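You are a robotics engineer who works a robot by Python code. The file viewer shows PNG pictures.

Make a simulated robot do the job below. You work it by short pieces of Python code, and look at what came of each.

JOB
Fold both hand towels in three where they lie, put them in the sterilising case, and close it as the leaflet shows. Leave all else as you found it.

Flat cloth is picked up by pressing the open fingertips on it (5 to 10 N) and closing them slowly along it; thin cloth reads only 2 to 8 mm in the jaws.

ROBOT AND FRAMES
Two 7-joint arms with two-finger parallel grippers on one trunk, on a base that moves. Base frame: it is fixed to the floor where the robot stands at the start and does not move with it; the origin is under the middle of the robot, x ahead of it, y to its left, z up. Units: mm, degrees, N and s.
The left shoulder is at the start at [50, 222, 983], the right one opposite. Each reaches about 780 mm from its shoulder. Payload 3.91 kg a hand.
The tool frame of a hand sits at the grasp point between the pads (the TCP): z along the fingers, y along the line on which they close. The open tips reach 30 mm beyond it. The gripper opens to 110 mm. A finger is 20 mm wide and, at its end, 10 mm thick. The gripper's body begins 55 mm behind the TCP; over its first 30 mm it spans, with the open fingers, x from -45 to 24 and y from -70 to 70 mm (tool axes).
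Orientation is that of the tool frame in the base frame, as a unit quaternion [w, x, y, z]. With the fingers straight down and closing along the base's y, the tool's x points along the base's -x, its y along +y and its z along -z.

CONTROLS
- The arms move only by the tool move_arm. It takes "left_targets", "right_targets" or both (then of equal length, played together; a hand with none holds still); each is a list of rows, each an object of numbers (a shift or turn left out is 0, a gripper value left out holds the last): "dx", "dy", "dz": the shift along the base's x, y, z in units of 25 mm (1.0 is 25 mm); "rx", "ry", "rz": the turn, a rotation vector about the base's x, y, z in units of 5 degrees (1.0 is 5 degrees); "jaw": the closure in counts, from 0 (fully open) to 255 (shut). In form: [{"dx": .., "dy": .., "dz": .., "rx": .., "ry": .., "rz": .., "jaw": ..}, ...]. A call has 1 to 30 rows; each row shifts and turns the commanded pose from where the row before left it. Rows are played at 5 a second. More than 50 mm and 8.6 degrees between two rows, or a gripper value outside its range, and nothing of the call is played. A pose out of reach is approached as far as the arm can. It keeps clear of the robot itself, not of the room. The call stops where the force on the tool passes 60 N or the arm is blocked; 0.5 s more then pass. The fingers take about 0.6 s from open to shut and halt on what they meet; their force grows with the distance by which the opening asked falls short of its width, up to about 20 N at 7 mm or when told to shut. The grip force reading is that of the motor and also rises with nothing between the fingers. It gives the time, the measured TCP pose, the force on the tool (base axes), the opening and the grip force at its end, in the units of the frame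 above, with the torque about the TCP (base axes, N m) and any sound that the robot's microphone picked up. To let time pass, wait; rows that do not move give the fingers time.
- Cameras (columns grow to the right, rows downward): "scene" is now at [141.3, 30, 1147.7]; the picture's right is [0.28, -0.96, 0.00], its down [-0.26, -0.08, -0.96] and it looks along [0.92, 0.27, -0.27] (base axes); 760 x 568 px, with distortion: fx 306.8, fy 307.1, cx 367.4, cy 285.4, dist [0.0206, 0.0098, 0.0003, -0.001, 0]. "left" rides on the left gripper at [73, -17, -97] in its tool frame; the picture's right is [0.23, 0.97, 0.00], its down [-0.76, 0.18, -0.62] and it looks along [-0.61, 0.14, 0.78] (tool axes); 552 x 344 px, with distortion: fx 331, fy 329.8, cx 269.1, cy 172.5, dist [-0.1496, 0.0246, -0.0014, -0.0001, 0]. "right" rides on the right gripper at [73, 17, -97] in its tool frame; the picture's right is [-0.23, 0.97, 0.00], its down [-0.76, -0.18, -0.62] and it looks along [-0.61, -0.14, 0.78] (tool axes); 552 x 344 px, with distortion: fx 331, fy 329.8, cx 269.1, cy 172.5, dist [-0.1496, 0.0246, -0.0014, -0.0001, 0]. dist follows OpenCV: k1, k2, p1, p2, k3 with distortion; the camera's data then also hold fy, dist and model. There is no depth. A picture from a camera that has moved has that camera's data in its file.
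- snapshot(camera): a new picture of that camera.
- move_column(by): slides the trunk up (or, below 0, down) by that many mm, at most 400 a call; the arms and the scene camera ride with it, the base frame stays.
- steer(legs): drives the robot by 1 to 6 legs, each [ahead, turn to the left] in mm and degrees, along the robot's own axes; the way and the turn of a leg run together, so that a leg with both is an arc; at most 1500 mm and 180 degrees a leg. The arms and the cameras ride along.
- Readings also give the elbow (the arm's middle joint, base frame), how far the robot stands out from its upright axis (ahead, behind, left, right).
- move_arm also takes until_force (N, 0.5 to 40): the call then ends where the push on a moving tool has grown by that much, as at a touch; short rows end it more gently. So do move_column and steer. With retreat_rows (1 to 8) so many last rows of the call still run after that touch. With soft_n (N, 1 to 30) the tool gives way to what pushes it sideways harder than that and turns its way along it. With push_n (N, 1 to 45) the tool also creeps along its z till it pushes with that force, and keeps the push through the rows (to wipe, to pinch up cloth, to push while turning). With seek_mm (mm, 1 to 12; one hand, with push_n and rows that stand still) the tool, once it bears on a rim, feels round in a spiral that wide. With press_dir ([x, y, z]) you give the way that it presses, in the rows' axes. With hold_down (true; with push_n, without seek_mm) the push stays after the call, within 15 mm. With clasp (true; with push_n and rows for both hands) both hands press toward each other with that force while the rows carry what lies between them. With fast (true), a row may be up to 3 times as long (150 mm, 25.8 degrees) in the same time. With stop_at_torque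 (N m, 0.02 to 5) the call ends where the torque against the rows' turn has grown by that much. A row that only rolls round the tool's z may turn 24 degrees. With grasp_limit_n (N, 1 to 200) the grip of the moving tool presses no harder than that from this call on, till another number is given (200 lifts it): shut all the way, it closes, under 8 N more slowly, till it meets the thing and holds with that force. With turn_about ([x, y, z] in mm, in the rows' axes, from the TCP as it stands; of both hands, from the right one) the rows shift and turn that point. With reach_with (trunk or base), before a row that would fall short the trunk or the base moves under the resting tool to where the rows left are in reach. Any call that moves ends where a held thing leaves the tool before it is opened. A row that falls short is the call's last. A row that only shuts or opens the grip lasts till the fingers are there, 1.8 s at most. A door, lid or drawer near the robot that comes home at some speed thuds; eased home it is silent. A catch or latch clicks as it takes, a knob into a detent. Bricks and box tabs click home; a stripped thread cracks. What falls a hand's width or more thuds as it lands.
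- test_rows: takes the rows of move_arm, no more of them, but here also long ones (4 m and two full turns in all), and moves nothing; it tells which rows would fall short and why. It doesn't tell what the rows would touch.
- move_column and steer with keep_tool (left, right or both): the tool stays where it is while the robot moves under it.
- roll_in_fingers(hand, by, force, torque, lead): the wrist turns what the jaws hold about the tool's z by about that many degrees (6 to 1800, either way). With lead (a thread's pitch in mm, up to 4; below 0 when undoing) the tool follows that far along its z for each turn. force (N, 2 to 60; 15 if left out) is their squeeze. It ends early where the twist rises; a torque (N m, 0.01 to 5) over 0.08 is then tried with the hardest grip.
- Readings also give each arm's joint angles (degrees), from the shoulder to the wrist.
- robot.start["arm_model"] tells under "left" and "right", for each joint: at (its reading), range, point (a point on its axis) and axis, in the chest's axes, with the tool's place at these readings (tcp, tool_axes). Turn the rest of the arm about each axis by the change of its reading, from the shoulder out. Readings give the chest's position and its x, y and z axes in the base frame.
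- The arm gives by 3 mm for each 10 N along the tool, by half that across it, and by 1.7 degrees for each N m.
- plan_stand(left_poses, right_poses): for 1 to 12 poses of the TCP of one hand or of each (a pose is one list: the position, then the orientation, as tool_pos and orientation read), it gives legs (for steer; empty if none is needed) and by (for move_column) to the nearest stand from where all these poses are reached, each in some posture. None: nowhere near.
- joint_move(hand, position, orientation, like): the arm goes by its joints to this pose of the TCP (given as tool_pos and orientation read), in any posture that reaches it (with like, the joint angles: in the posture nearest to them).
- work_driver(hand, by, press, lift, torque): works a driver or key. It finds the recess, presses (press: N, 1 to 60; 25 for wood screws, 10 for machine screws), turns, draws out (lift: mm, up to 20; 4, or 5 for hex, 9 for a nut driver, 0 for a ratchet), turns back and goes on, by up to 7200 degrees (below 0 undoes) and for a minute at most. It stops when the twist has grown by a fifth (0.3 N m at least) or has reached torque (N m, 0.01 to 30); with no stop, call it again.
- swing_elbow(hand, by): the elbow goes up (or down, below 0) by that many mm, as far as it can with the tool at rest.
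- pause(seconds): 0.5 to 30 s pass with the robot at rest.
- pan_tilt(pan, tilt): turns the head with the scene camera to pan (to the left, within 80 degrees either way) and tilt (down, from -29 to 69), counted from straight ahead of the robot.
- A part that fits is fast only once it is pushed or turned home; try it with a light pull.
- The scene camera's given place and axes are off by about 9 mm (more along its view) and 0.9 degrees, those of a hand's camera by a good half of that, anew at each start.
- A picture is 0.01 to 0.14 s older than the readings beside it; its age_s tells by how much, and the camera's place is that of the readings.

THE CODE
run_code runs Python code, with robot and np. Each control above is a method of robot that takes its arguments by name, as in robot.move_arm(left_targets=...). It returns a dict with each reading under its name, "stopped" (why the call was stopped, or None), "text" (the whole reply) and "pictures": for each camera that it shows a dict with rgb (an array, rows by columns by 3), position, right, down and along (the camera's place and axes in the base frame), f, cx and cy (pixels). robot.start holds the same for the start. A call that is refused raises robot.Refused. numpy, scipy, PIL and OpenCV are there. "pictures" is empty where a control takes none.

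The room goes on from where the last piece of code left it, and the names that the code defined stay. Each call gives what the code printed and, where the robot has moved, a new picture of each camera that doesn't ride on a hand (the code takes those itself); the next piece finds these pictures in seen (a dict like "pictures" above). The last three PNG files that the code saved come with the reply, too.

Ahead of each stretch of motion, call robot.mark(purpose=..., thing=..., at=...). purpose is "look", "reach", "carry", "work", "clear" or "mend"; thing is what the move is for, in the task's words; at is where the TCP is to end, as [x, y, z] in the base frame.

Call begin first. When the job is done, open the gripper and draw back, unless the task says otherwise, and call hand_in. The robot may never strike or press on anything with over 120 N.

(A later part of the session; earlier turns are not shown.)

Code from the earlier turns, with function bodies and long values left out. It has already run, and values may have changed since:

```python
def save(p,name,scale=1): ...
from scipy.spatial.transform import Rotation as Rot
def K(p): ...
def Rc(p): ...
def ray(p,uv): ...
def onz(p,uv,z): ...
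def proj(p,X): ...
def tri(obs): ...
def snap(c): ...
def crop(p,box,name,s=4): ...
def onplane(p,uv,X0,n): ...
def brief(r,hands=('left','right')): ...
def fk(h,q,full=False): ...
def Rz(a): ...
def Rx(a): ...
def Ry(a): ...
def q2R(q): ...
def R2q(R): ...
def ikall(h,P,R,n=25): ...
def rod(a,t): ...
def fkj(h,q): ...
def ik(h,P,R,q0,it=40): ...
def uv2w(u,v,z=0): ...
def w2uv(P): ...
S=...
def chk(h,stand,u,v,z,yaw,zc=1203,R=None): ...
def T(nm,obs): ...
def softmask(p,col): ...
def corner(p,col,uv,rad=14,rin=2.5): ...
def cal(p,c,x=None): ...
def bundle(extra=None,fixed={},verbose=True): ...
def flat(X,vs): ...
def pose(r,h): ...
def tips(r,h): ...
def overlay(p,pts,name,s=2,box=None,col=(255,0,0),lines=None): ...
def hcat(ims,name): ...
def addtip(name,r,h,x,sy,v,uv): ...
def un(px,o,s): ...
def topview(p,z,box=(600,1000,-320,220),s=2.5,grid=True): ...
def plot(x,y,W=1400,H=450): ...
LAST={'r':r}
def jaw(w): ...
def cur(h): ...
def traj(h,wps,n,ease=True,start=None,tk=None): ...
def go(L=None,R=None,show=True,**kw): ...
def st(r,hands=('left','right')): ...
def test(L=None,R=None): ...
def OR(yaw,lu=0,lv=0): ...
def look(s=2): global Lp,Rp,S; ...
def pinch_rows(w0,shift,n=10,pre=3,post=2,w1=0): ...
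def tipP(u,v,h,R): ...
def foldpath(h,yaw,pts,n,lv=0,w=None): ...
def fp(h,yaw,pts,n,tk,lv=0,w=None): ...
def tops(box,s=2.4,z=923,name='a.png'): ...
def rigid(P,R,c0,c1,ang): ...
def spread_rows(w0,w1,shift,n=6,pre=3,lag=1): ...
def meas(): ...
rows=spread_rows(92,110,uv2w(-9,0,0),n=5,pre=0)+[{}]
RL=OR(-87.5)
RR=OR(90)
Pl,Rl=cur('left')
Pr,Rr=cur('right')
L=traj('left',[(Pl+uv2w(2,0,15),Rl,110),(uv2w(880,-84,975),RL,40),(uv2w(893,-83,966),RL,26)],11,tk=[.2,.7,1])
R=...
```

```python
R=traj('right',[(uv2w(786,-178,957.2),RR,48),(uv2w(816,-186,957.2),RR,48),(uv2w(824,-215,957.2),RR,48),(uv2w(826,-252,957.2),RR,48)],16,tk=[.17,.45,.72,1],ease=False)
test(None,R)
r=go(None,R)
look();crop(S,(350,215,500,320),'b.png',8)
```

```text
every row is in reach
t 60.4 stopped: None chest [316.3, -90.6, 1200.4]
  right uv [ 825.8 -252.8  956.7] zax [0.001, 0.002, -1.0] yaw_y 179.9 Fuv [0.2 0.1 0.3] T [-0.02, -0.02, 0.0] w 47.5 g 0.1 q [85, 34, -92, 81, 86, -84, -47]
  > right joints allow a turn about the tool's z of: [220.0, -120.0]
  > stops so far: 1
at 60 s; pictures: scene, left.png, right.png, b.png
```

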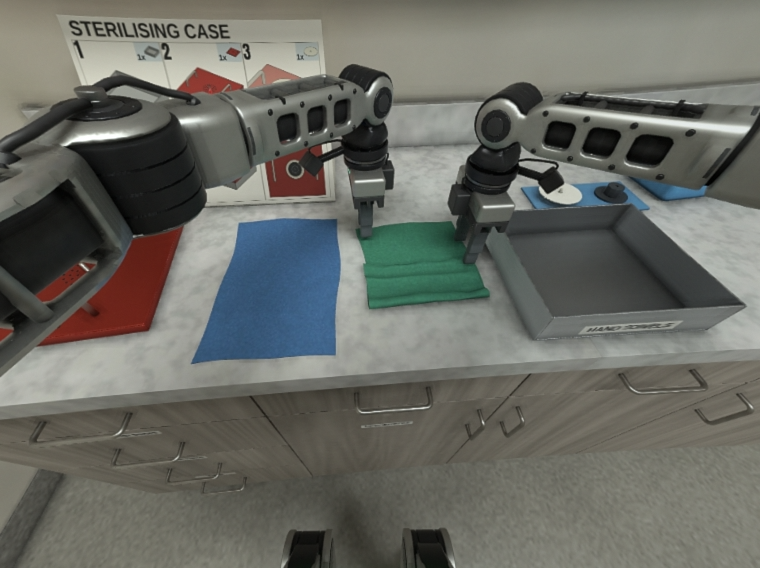

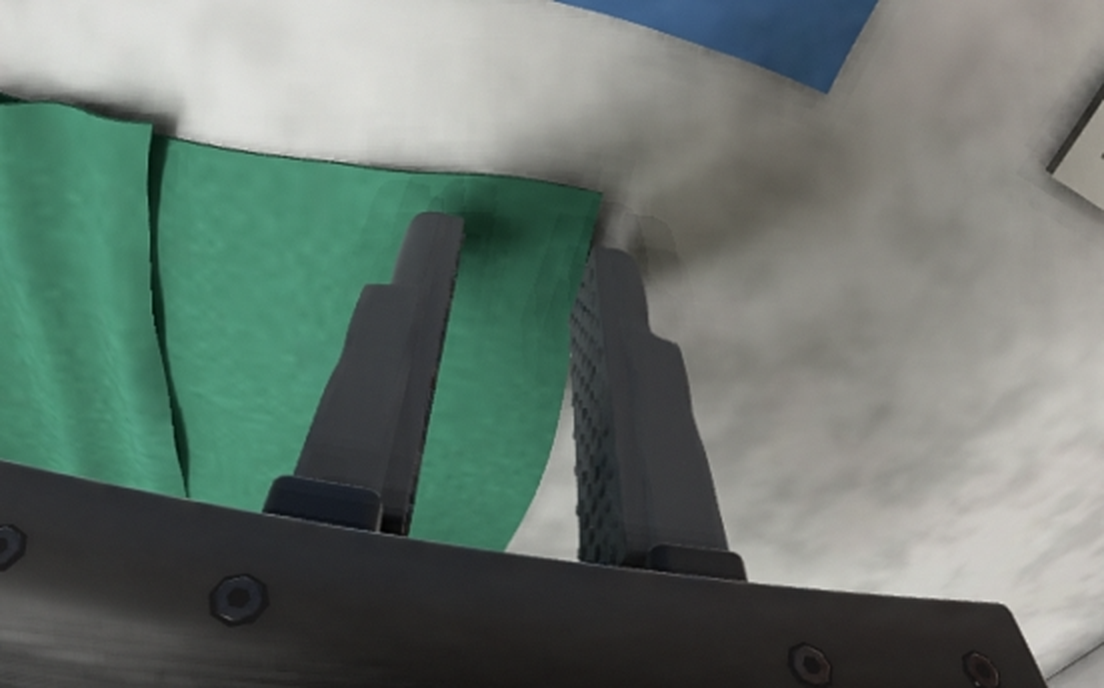

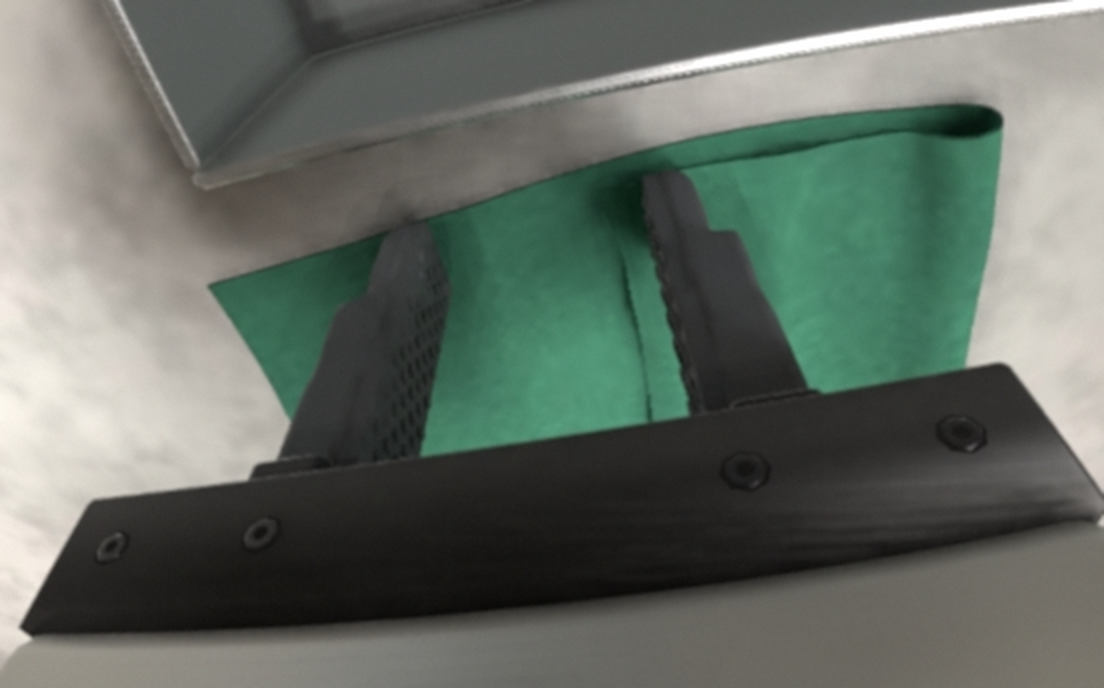

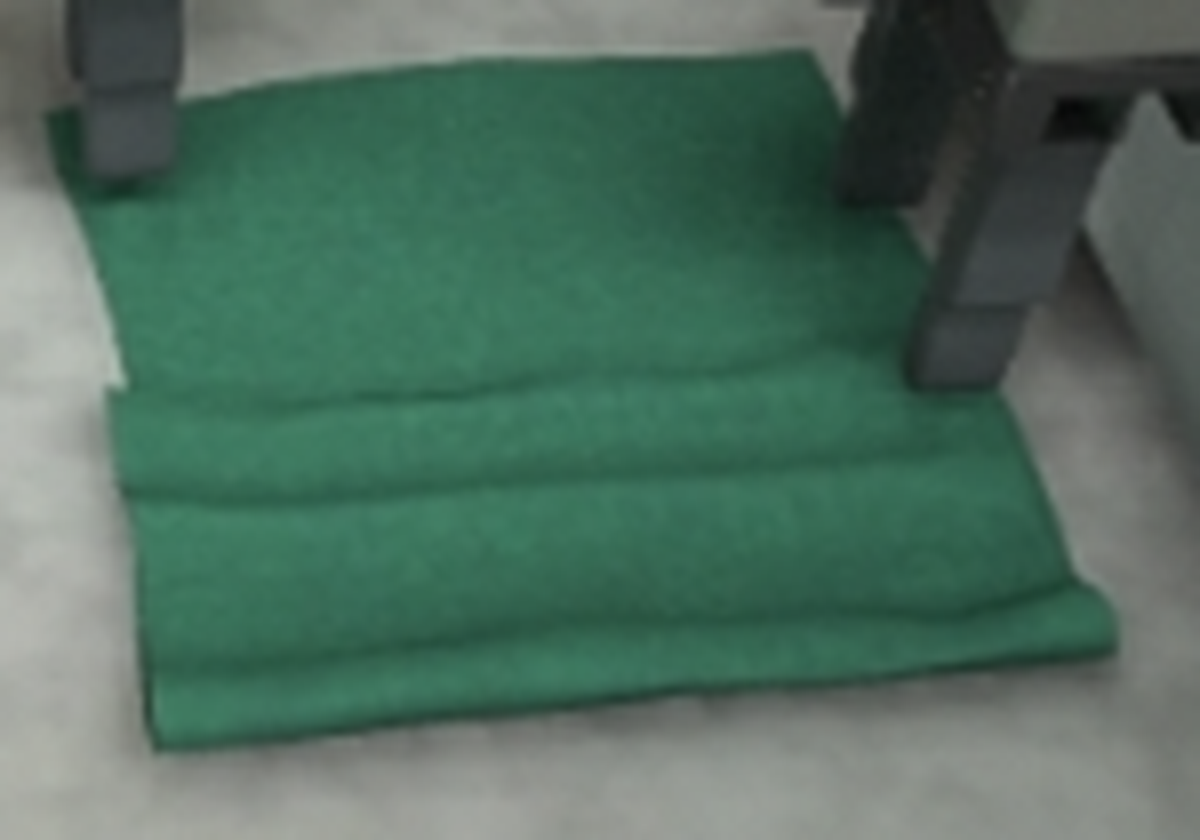

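```python
print(w2uv(onz(Lp,[(300.5,96),(294,128),(286,160),(75,63)],921.5)))
print(w2uv(onz(Rp,[(103.5,142.5),(118,165),(135,192),(501,60),(311,125)],921.5)))
print(w2uv(onz(S,[(356,229.5),(451,221),(369,308),(489,296)],921.5)))
```

```text
[[905.1 -64.5 921.5]
 [907.4 -80.3 921.5]
 [909.3 -98.5 921.5]
 [808.6 -74.6 921.5]]
[[ 913.8 -255.9  921.5]
 [ 913.6 -240.5  921.5]
 [ 913.7 -220.   921.5]
 [ 717.7 -258.2  921.5]
 [ 807.8 -241.8  921.5]]
[[ 904.2  -67.9  921.5]
 [ 913.  -255.6  921.5]
 [ 718.1  -75.8  921.5]
 [ 724.6 -266.1  921.5]]
at 60 s; pictures: none, as the robot has not moved
```

```python
RL=OR(-87.5);RR=OR(92.5)
robot.mark(purpose='reach',thing='green hand towel, far corners',at=uv2w(901,-238,952).tolist())
Pl,Rl=cur('left');Pr,Rr=cur('right')
L=[{}]*6+traj('left',[(uv2w(894,-83,953.5),RL)],4)
R=traj('right',[(Pr+uv2w(8,1,10),Rr,46),(uv2w(890,-239,968),RR,26),(uv2w(901,-238,953.5),RR,26)],10,tk=[.2,.7,1])
test(L,R)
r=go(L,R)
look()
```

```text
every row is in reach
t 62.7 stopped: None chest [316.0, -89.8, 1202.3]
  left uv [893.7 -82.2 955.8] zax [-0.005, -0.006, -1.0] yaw_y 2.3 Fuv [-0.6  0.6 -0.2] T [-0.01, -0.01, 0.03] w 25.5 g 0.0 q [85, -4, -93, 39, 89, -84, -41]
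  right uv [ 902.7 -237.4  954.2] zax [0.002, -0.001, -1.0] yaw_y -177.3 Fuv [-0.2 -0.1  1.1] T [-0.01, -0.02, 0.0] w 25.7 g 0.1 q [84, 18, -92, 51, 88, -84, -64]
  > left joints allow a turn about the tool's z of: [130.0, -210.0]
  > right joints allow a turn about the tool's z of: [230.0, -100.0]
  > stops so far: 1
at 63 s; pictures: scene, left.png, right.png
```

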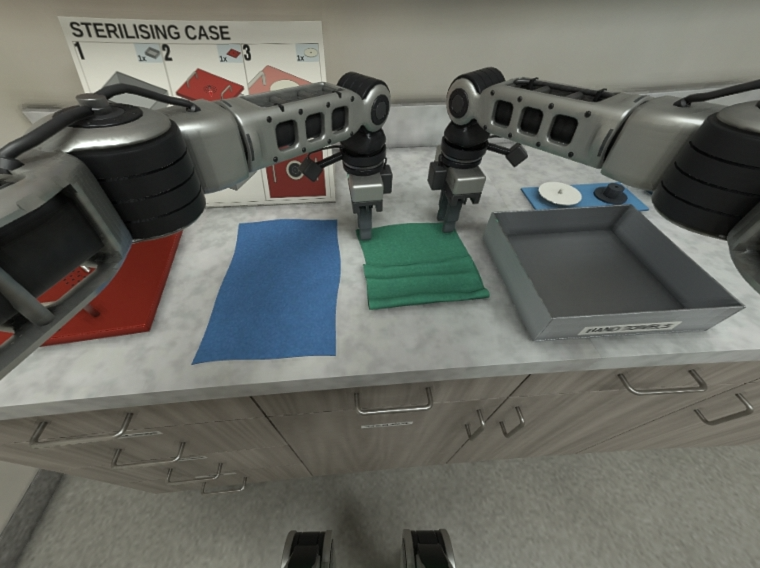

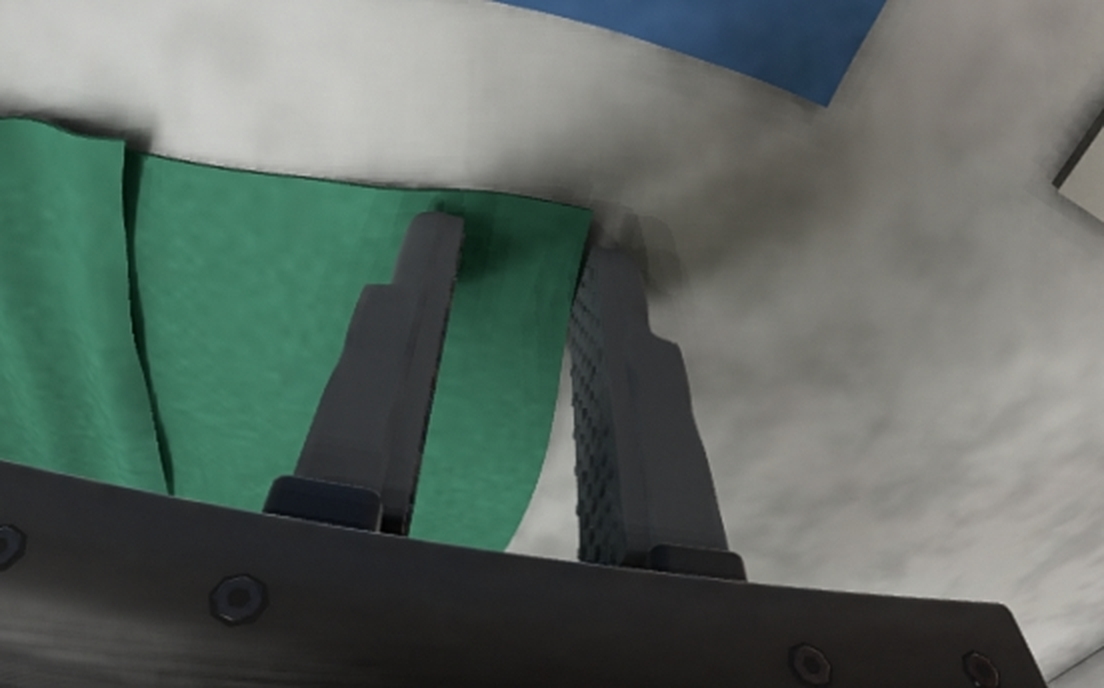

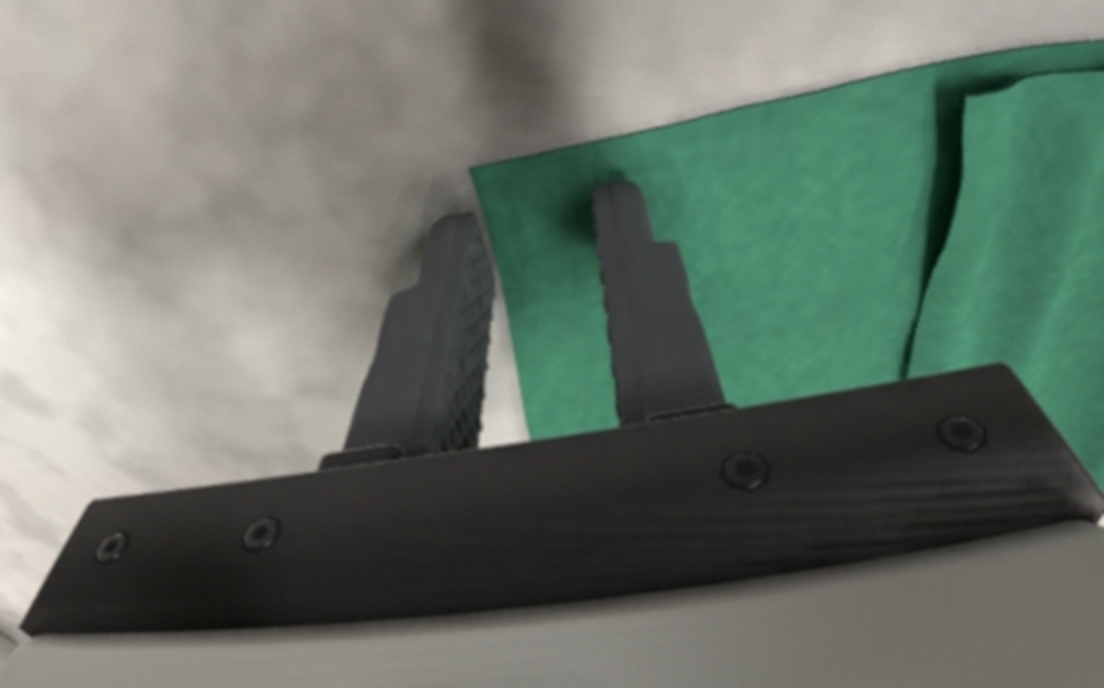

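```python
robot.mark(purpose='work',thing='green hand towel: pinch the far hem',at=uv2w(893,-238,951).tolist())
rows=spread_rows(26,0,uv2w(-8,-0.3,0),n=7,pre=5,lag=2)+[{}]
r=go(rows,rows,push_n=7)
look();a=overlay(Lp,None,None,6,(200,70,330,180));b=overlay(Rp,None,None,6,(210,55,340,165));hcat([a,b],'t.png')
```

```text
t 66.4 stopped: None chest [315.3, -88.7, 1200.6]
  left uv [887.3 -82.7 951.7] zax [0.005, -0.004, -1.0] yaw_y 2.0 Fuv [ 2.1 -1.1  6.8] T [-0.03, -0.03, -0.02] w 2.5 g 19.9 q [84, -2, -93, 43, 88, -84, -38]
  right uv [ 894.5 -238.2  950.3] zax [0.004, 0.002, -1.0] yaw_y -177.0 Fuv [1.3 1.4 6.3] T [0.04, -0.03, 0.0] w 2.1 g 19.2 q [84, 19, -91, 54, 87, -84, -62]
  > left joints allow a turn about the tool's z of: [130.0, -210.0]
  > right joints allow a turn about the tool's z of: [230.0, -110.0]
  > stops so far: 1
at 67 s; pictures: scene, left.png, right.png, t.png
```

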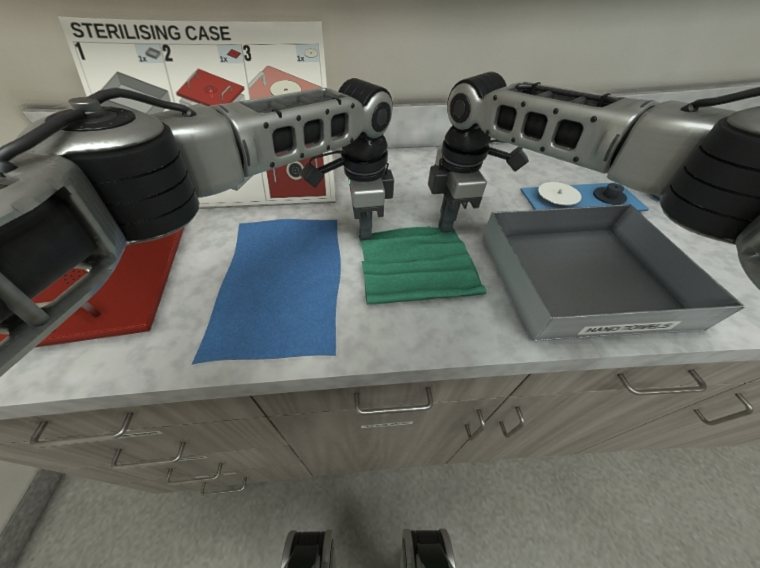

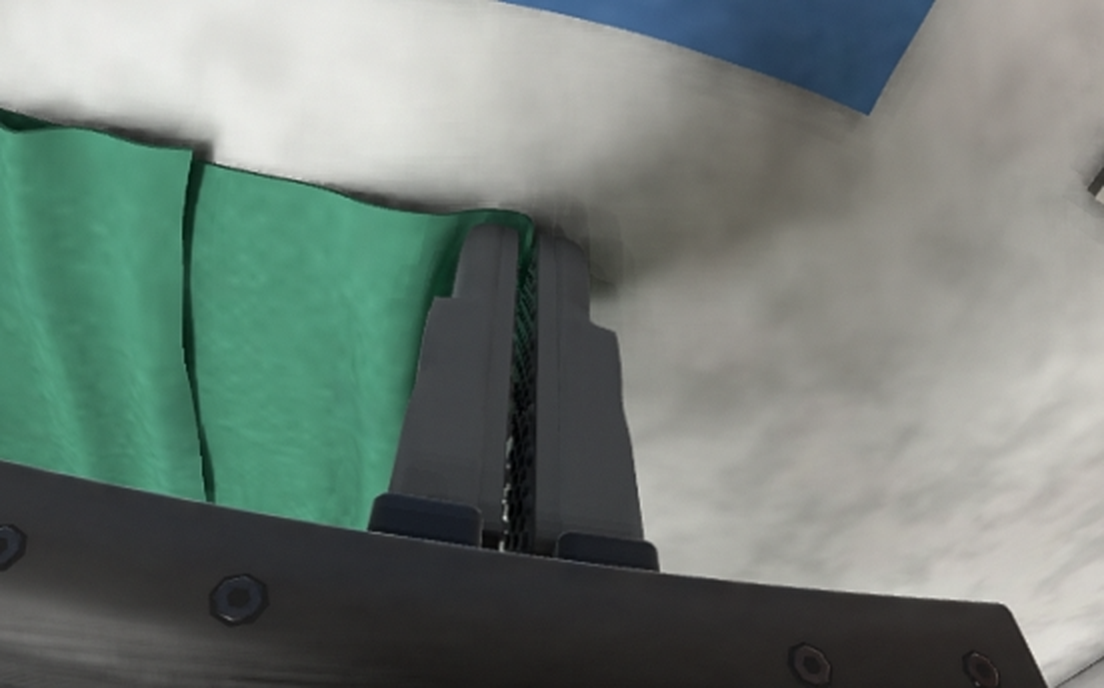

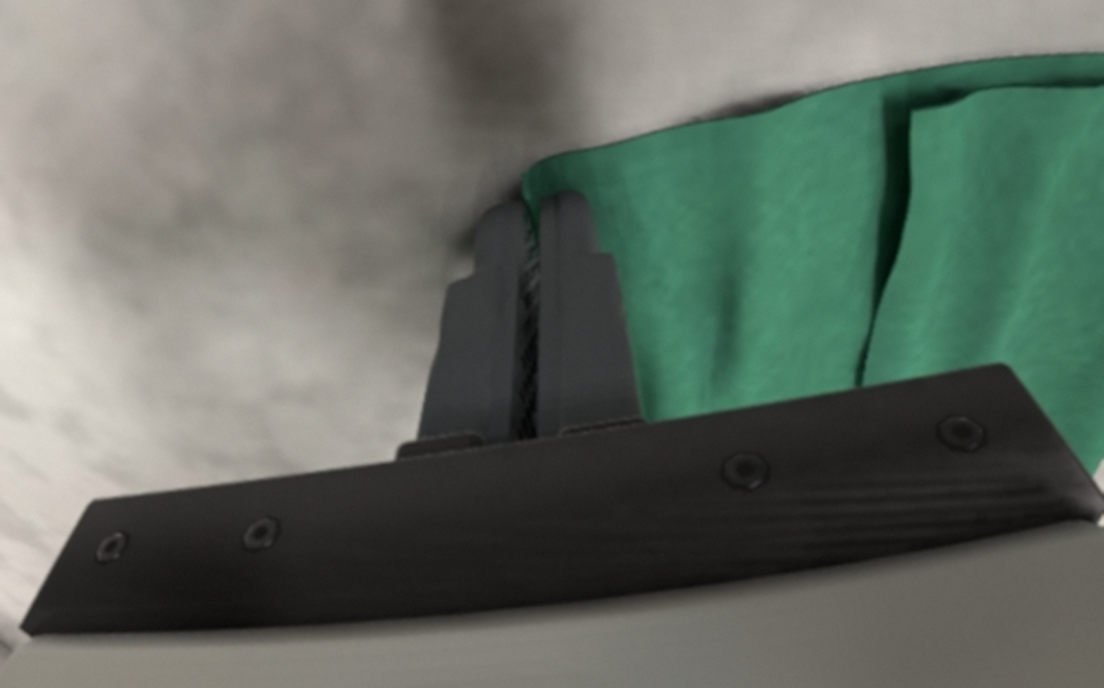

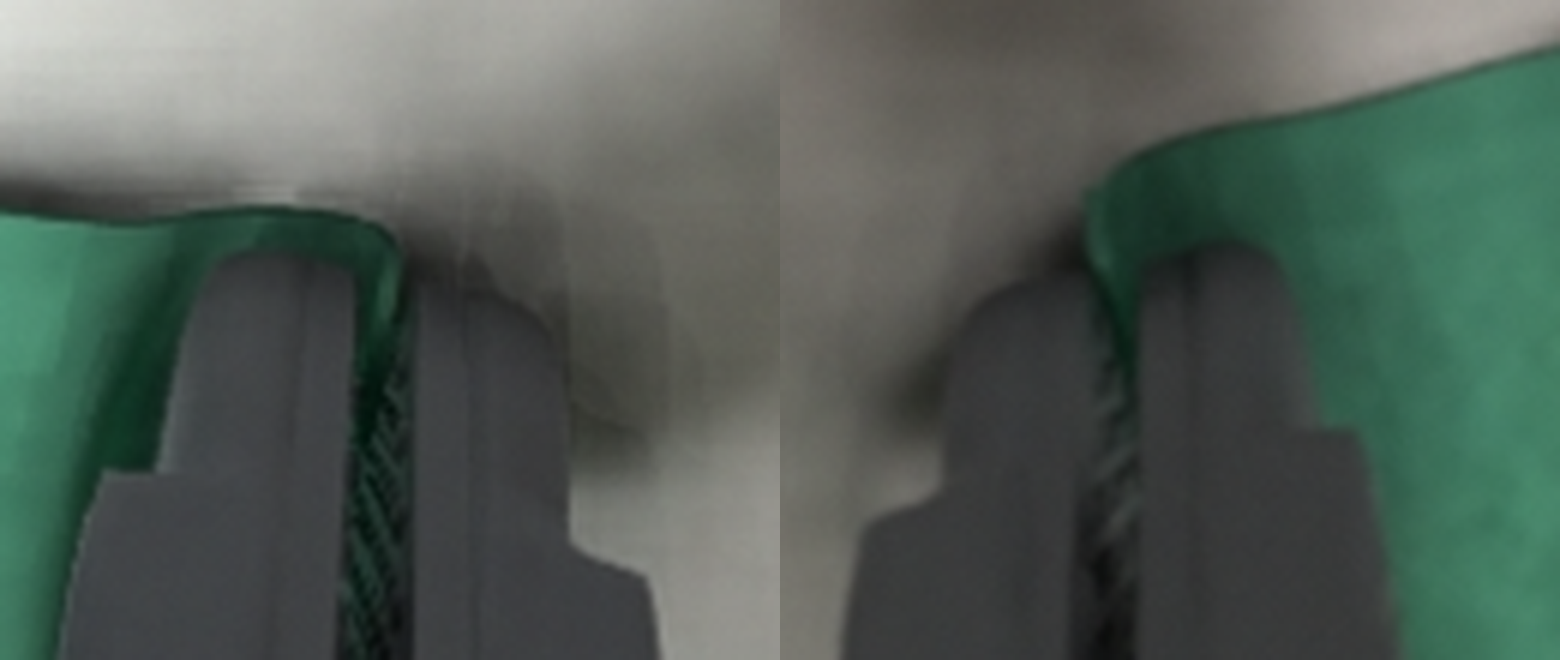

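```python
f1=w2uv(onz(S,[(367,303),(486,293)],921.5));print(f1,w2uv(onz(Lp,[(96,75)],923)),w2uv(onz(Rp,[(456,55)],923)))
def cmd(h):
    """commanded pose, estimated from the measured one and the load"""
    r=LAST['r'];P,R=pose(r,h);F=np.array(r[h+'_force']);Tq=np.array(r[h+'_wrist_torque'])
    if np.linalg.norm(F)<2.5: return P,R
    z=R[:,2];Fa=(F@z)*z
    return P-0.3*Fa-0.15*(F-Fa),Rot.from_rotvec(-np.radians(1.7)*Tq).as_matrix()@R
cur=cmd
ul=f1[0,0]-1+41;ur=f1[1,0]-2+37
pl=[(883,-83,12,0),(860,-84,42,0),(826,-85.5,58,0),(790,-87,38,0),(ul,-88.5,7.5,0)]
pr=[(890,-238,12,0),(867,-239,42,0),(831,-240.5,58,0),(793,-242,38,0),(ur,-243.5,7.5,0)]
L=foldpath('left',-87.5,pl,14);R=foldpath('right',92.5,pr,14)
test(L,R)
robot.mark(purpose='work',thing='green hand towel: fold the far third over',at=uv2w(ul,-88.5,959).tolist())
r=go(L,R)
look();crop(S,(350,215,500,320),'b.png',8)
```

```text
[[ 728.8  -73.5  921.5]
 [ 731.9 -264.4  921.5]] [[820.8 -73.2 923. ]] [[ 813.1 -256.6  923. ]]
every row is in reach
t 70.6 stopped: None chest [314.9, -91.4, 1201.1]
  left uv [768.3 -87.5 959.3] zax [0.003, -0.005, -1.0] yaw_y 2.5 Fuv [-0.  -3.2  0.9] T [-0.07, -0.01, -0.02] w 2.1 g 20.3 q [85, 11, -93, 84, 85, -85, -9]
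  right uv [ 766.9 -243.7  957.2] zax [0.0, -0.003, -1.0] yaw_y -177.5 Fuv [ 0.2  3.1 -0.4] T [0.05, -0.04, 0.01] w 2.1 g 19.8 q [84, 41, -92, 99, 84, -85, -39]
  > left joints allow a turn about the tool's z of: [160.0, -180.0]
  > right joints allow a turn about the tool's z of: [210.0, -130.0]
  > stops so far: 1
at 71 s; pictures: scene, left.png, right.png, b.png
```

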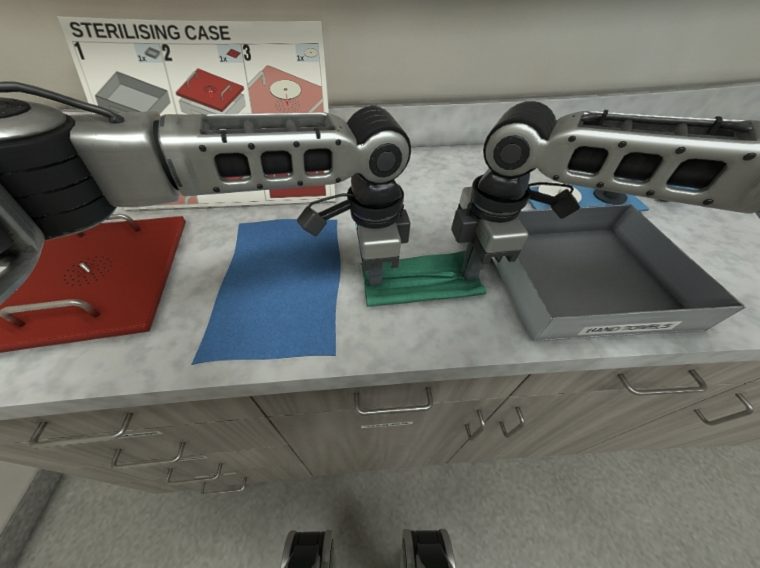

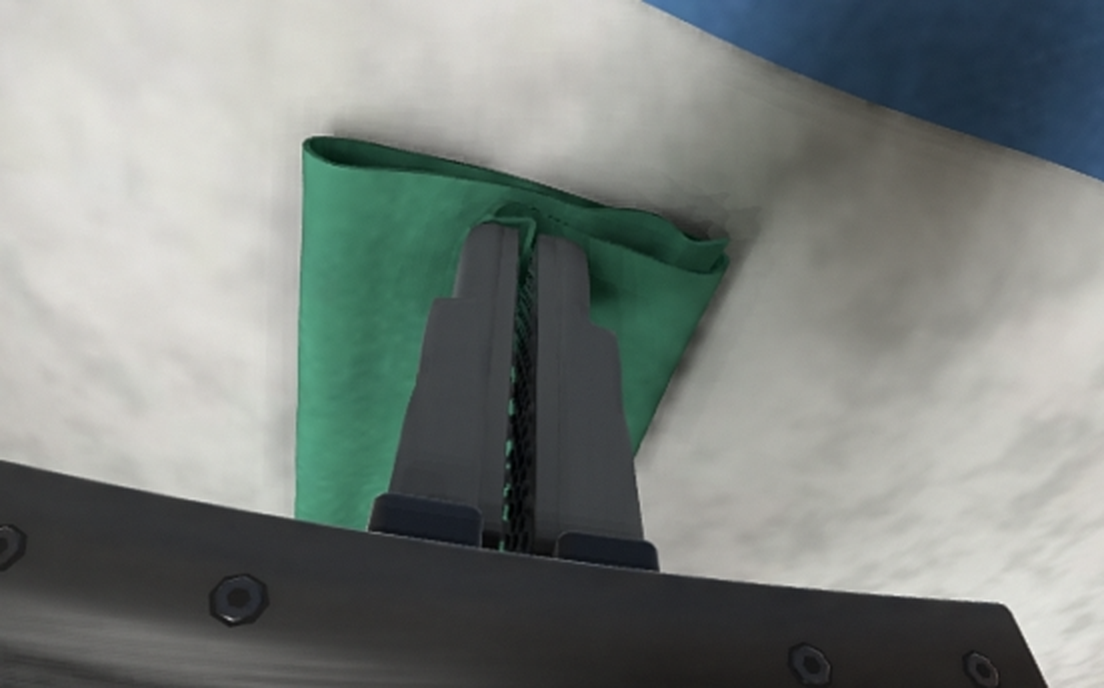

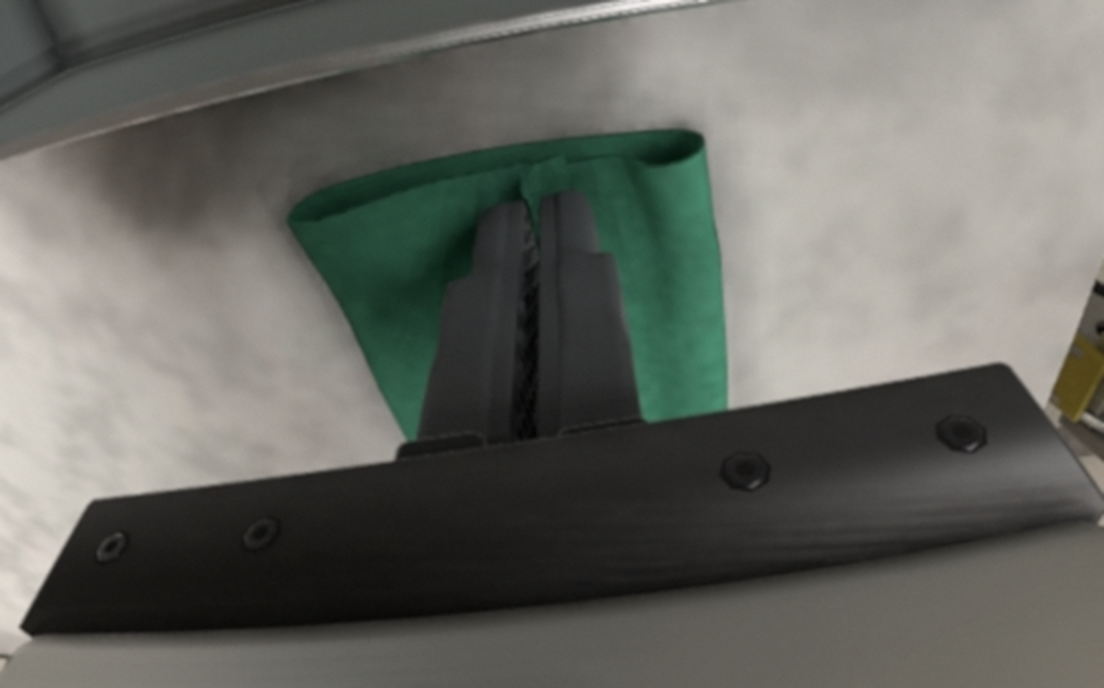

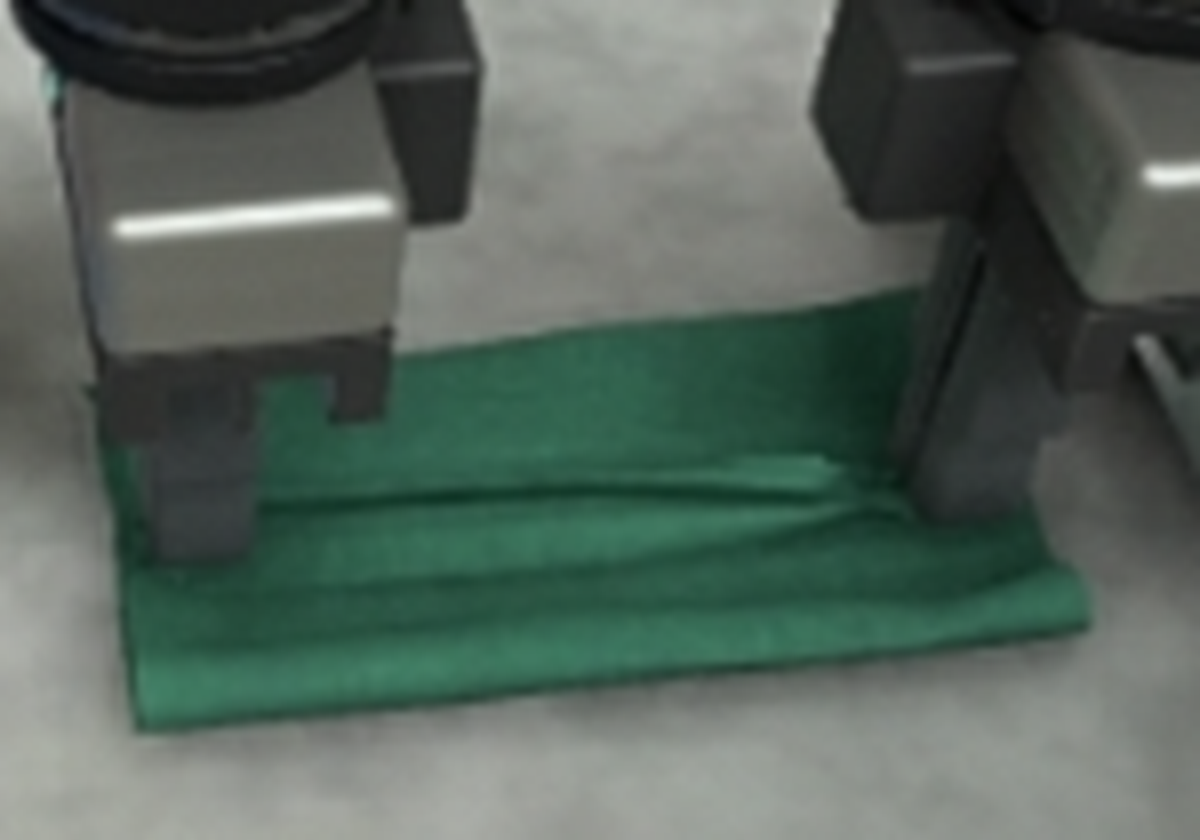

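```python
robot.mark(purpose='work',thing='green hand towel: lay the hem flat',at=uv2w(742,-88.5,960).tolist())
def relrows(h,yaw,u,v,sgn,adv,n=6,w=24,hh=8.3,tilt=10):
    R=OR(yaw,-sgn*tilt)
    return traj(h,[(tipP(u+sgn*(adv+w/2),v,hh,R),R,w)],n,ease=False)
L=relrows('left',-87.5,768.3,-89,-1,16);R=relrows('right',92.5,766.9,-244,-1,16)
r=go([dict(jaw=jaw(5))]+L,[dict(jaw=jaw(5))]+R)
look();crop(S,(350,215,500,320),'b.png',8)
```

```text
t 72.5 stopped: None chest [314.8, -91.3, 1201.1]
  left uv [745.3 -90.2 958.4] zax [-0.178, -0.001, -0.984] yaw_y 2.6 Fuv [-0.   0.9 -0.2] T [0.0, -0.02, -0.03] w 24.8 g 0.0 q [83, 10, -91, 81, 93, -89, -12]
  right uv [ 744.1 -243.   959.9] zax [-0.169, 0.002, -0.986] yaw_y -177.6 Fuv [ 0.4 -0.8  0. ] T [-0.02, 0.01, 0.01] w 24.4 g 0.0 q [83, 40, -91, 96, 92, -91, -40]
  > left joints allow a turn about the tool's z of: [160.0, -180.0]
  > right joints allow a turn about the tool's z of: [210.0, -130.0]
  > stops so far: 1
at 72 s; pictures: scene, left.png, right.png, b.png
```

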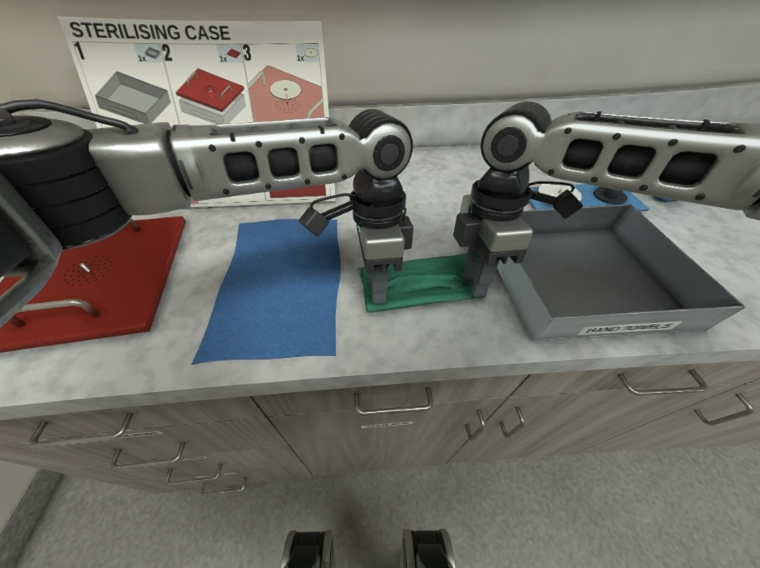

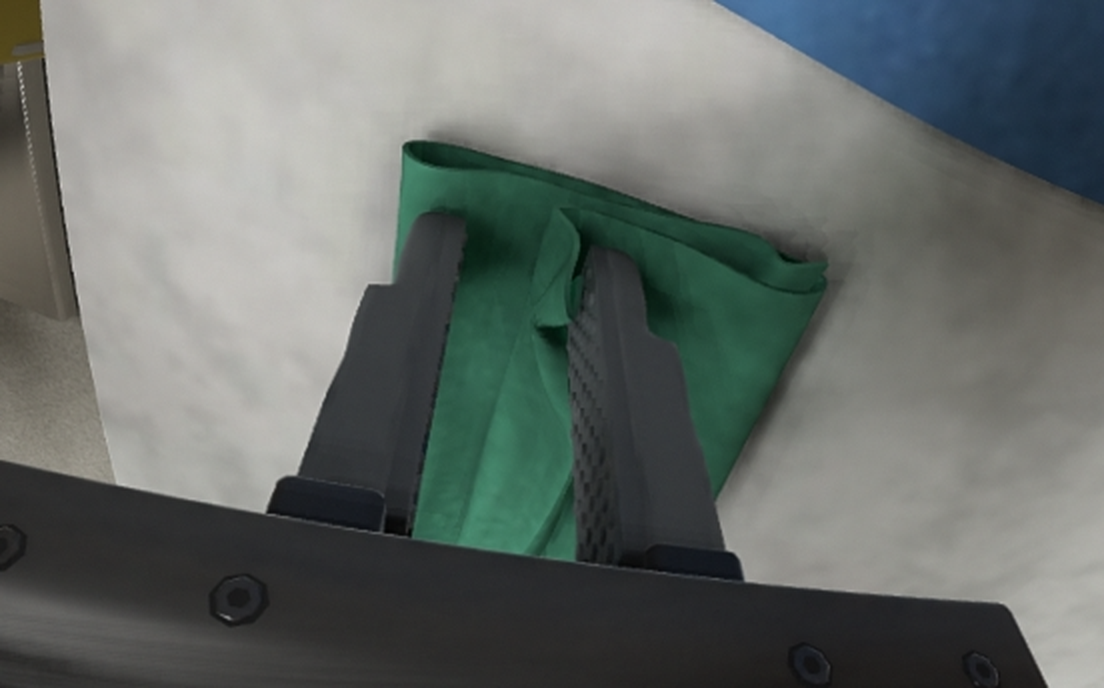

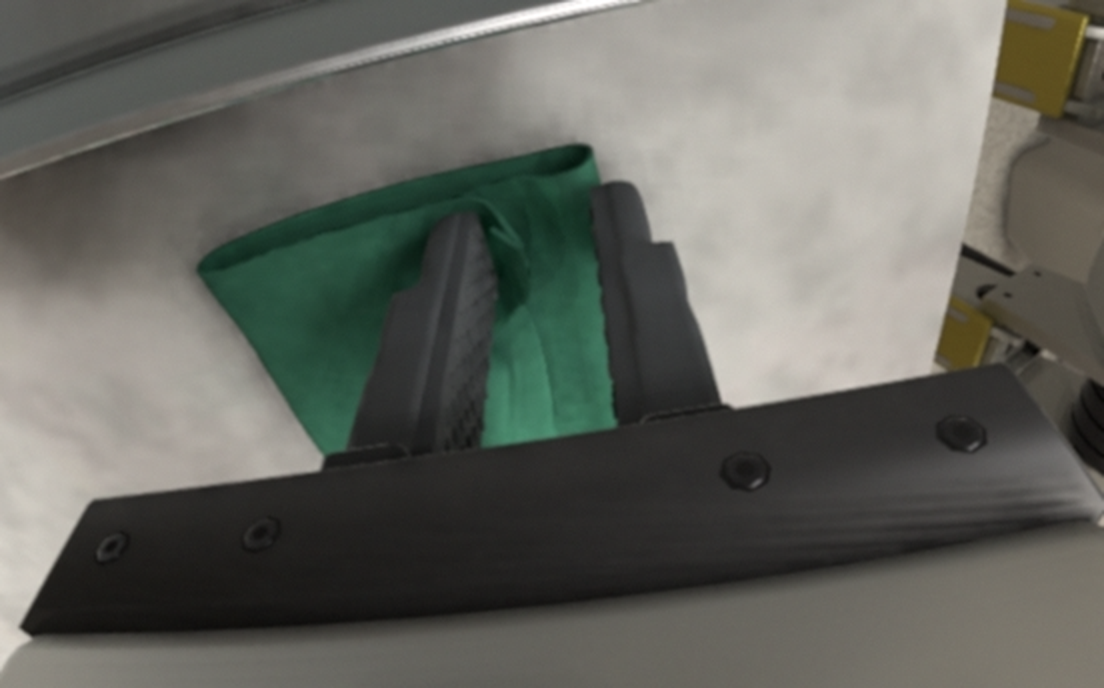

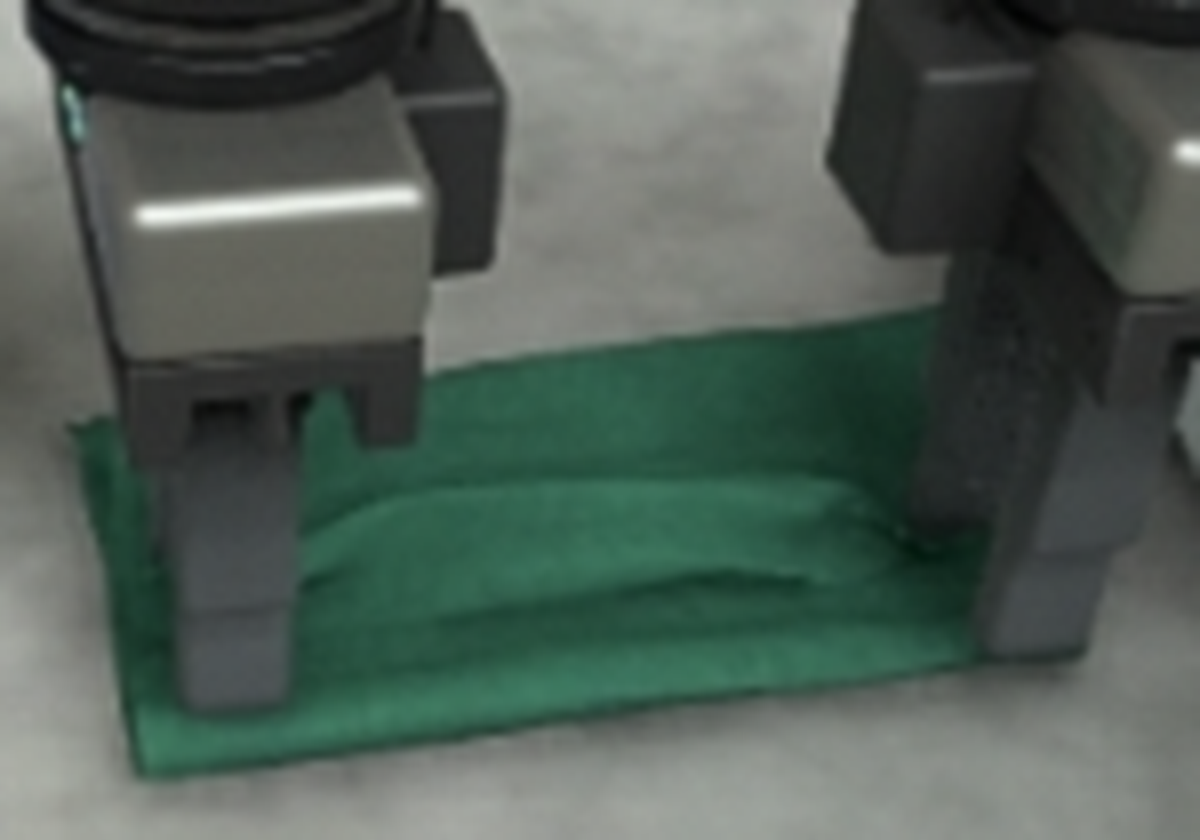

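```python
crop(Lp,(190,60,430,280),'left.png',5);crop(Rp,(90,60,330,235),'right.png',5)
tops((690,860,-290,-40),2.3,z=926,name='t.png')
```

```text
at 72 s; pictures: left.png, right.png, t.png
```

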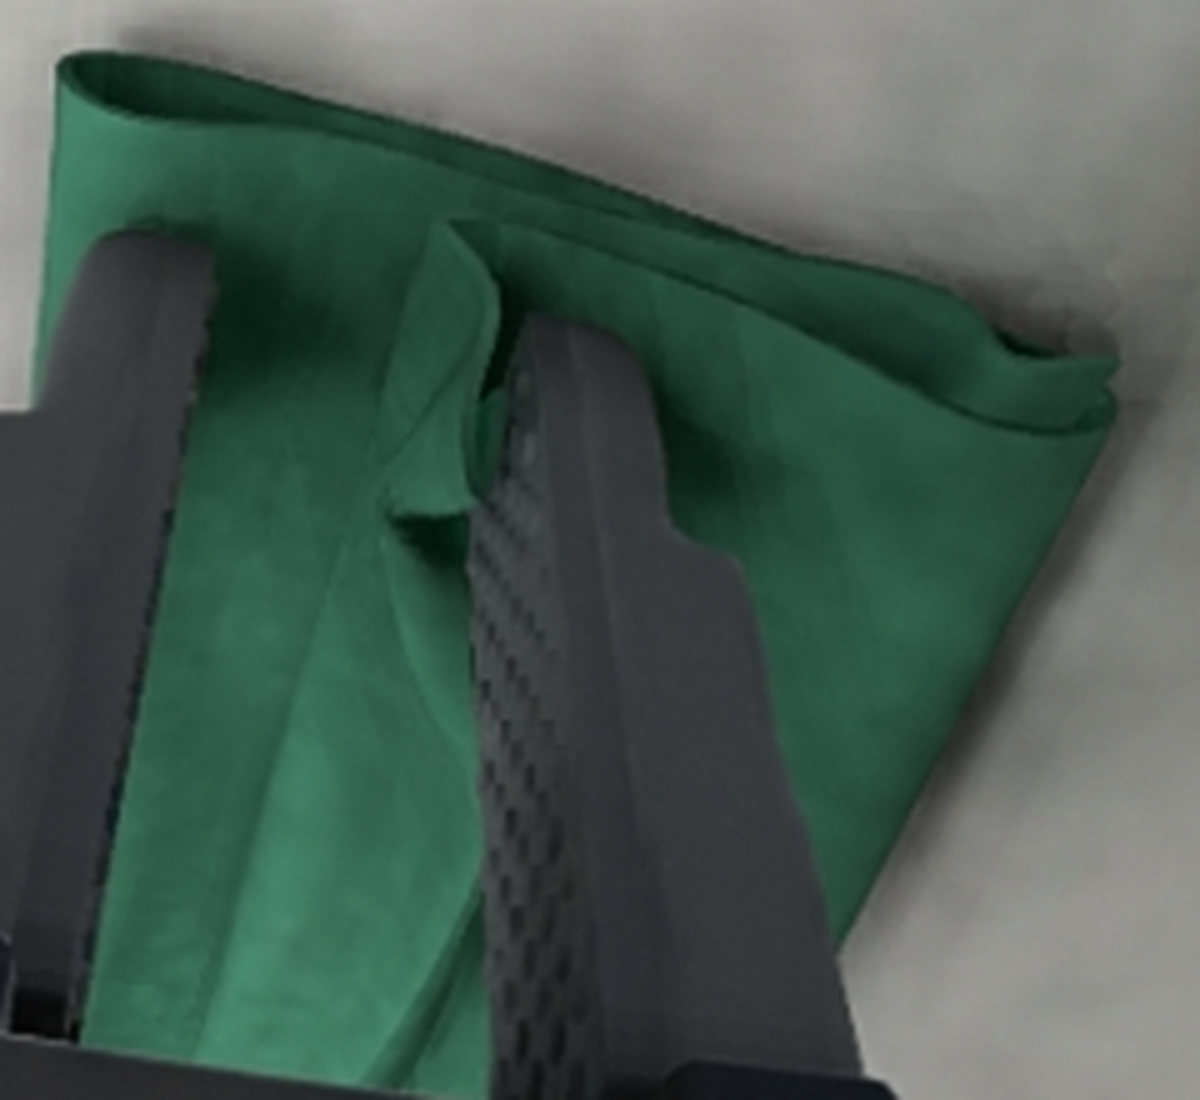

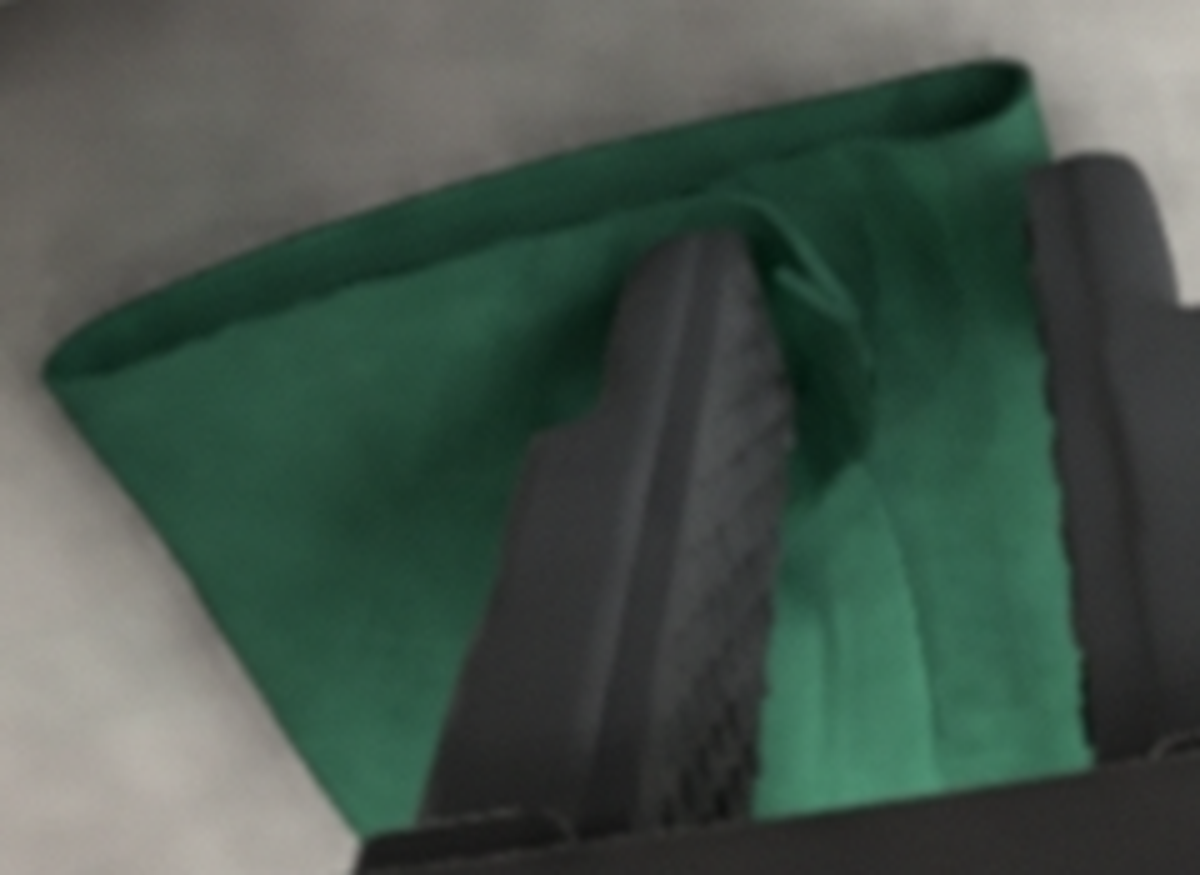

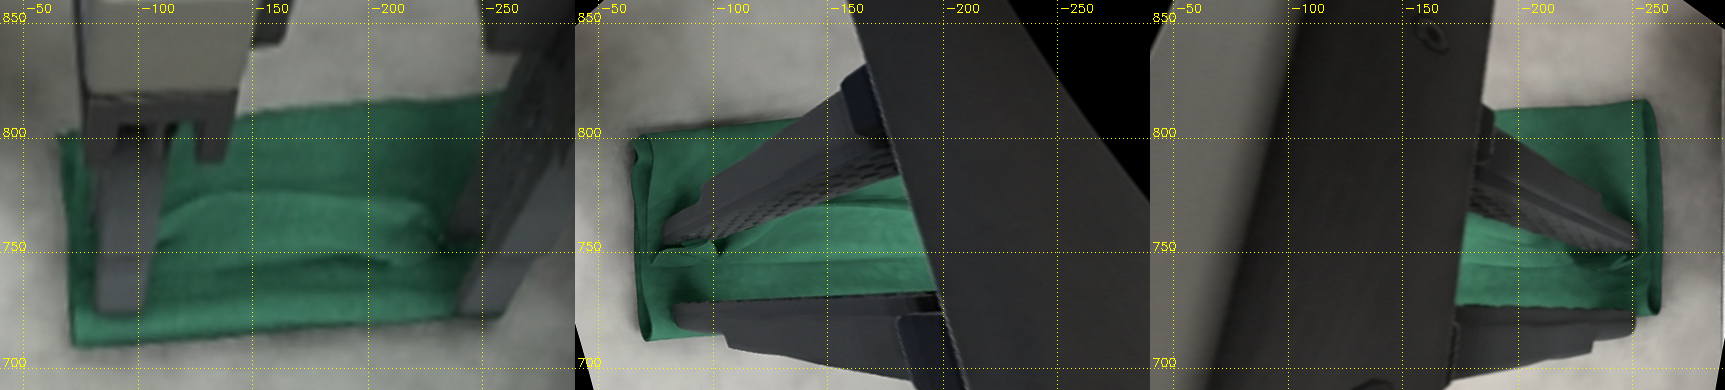

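```python
RL=OR(-87.5,10);RR=OR(92.5,10)
L=traj('left',[(tipP(733,-95,9.5,RL),RL),(tipP(721,-107,10.5,RL),RL)],6,ease=False)
R=traj('right',[(tipP(733,-238,9.5,RR),RR),(tipP(725,-226,10.5,RR),RR)],6,ease=False)
test(L,R)
r=go(L,R)
look();crop(S,(350,235,500,330),'b.png',8)
```

```text
every row is in reach
t 74.0 stopped: None chest [314.8, -91.4, 1200.7]
  left uv [ 725.7 -108.   961. ] zax [-0.177, 0.001, -0.984] yaw_y 2.5 Fuv [-0.1  0.3 -0.3] T [-0.06, 0.01, 0.0] w 24.8 g 0.0 q [84, 7, -92, 82, 94, -89, -8]
  right uv [ 730.1 -228.5  961.3] zax [-0.177, 0.001, -0.984] yaw_y -177.7 Fuv [0.6 0.4 0.8] T [0.02, 0.02, -0.01] w 24.4 g 0.1 q [83, 39, -91, 99, 92, -92, -36]
  > left joints allow a turn about the tool's z of: [160.0, -180.0]
  > right joints allow a turn about the tool's z of: [210.0, -130.0]
  > stops so far: 1
at 74 s; pictures: scene, left.png, right.png, b.png
```

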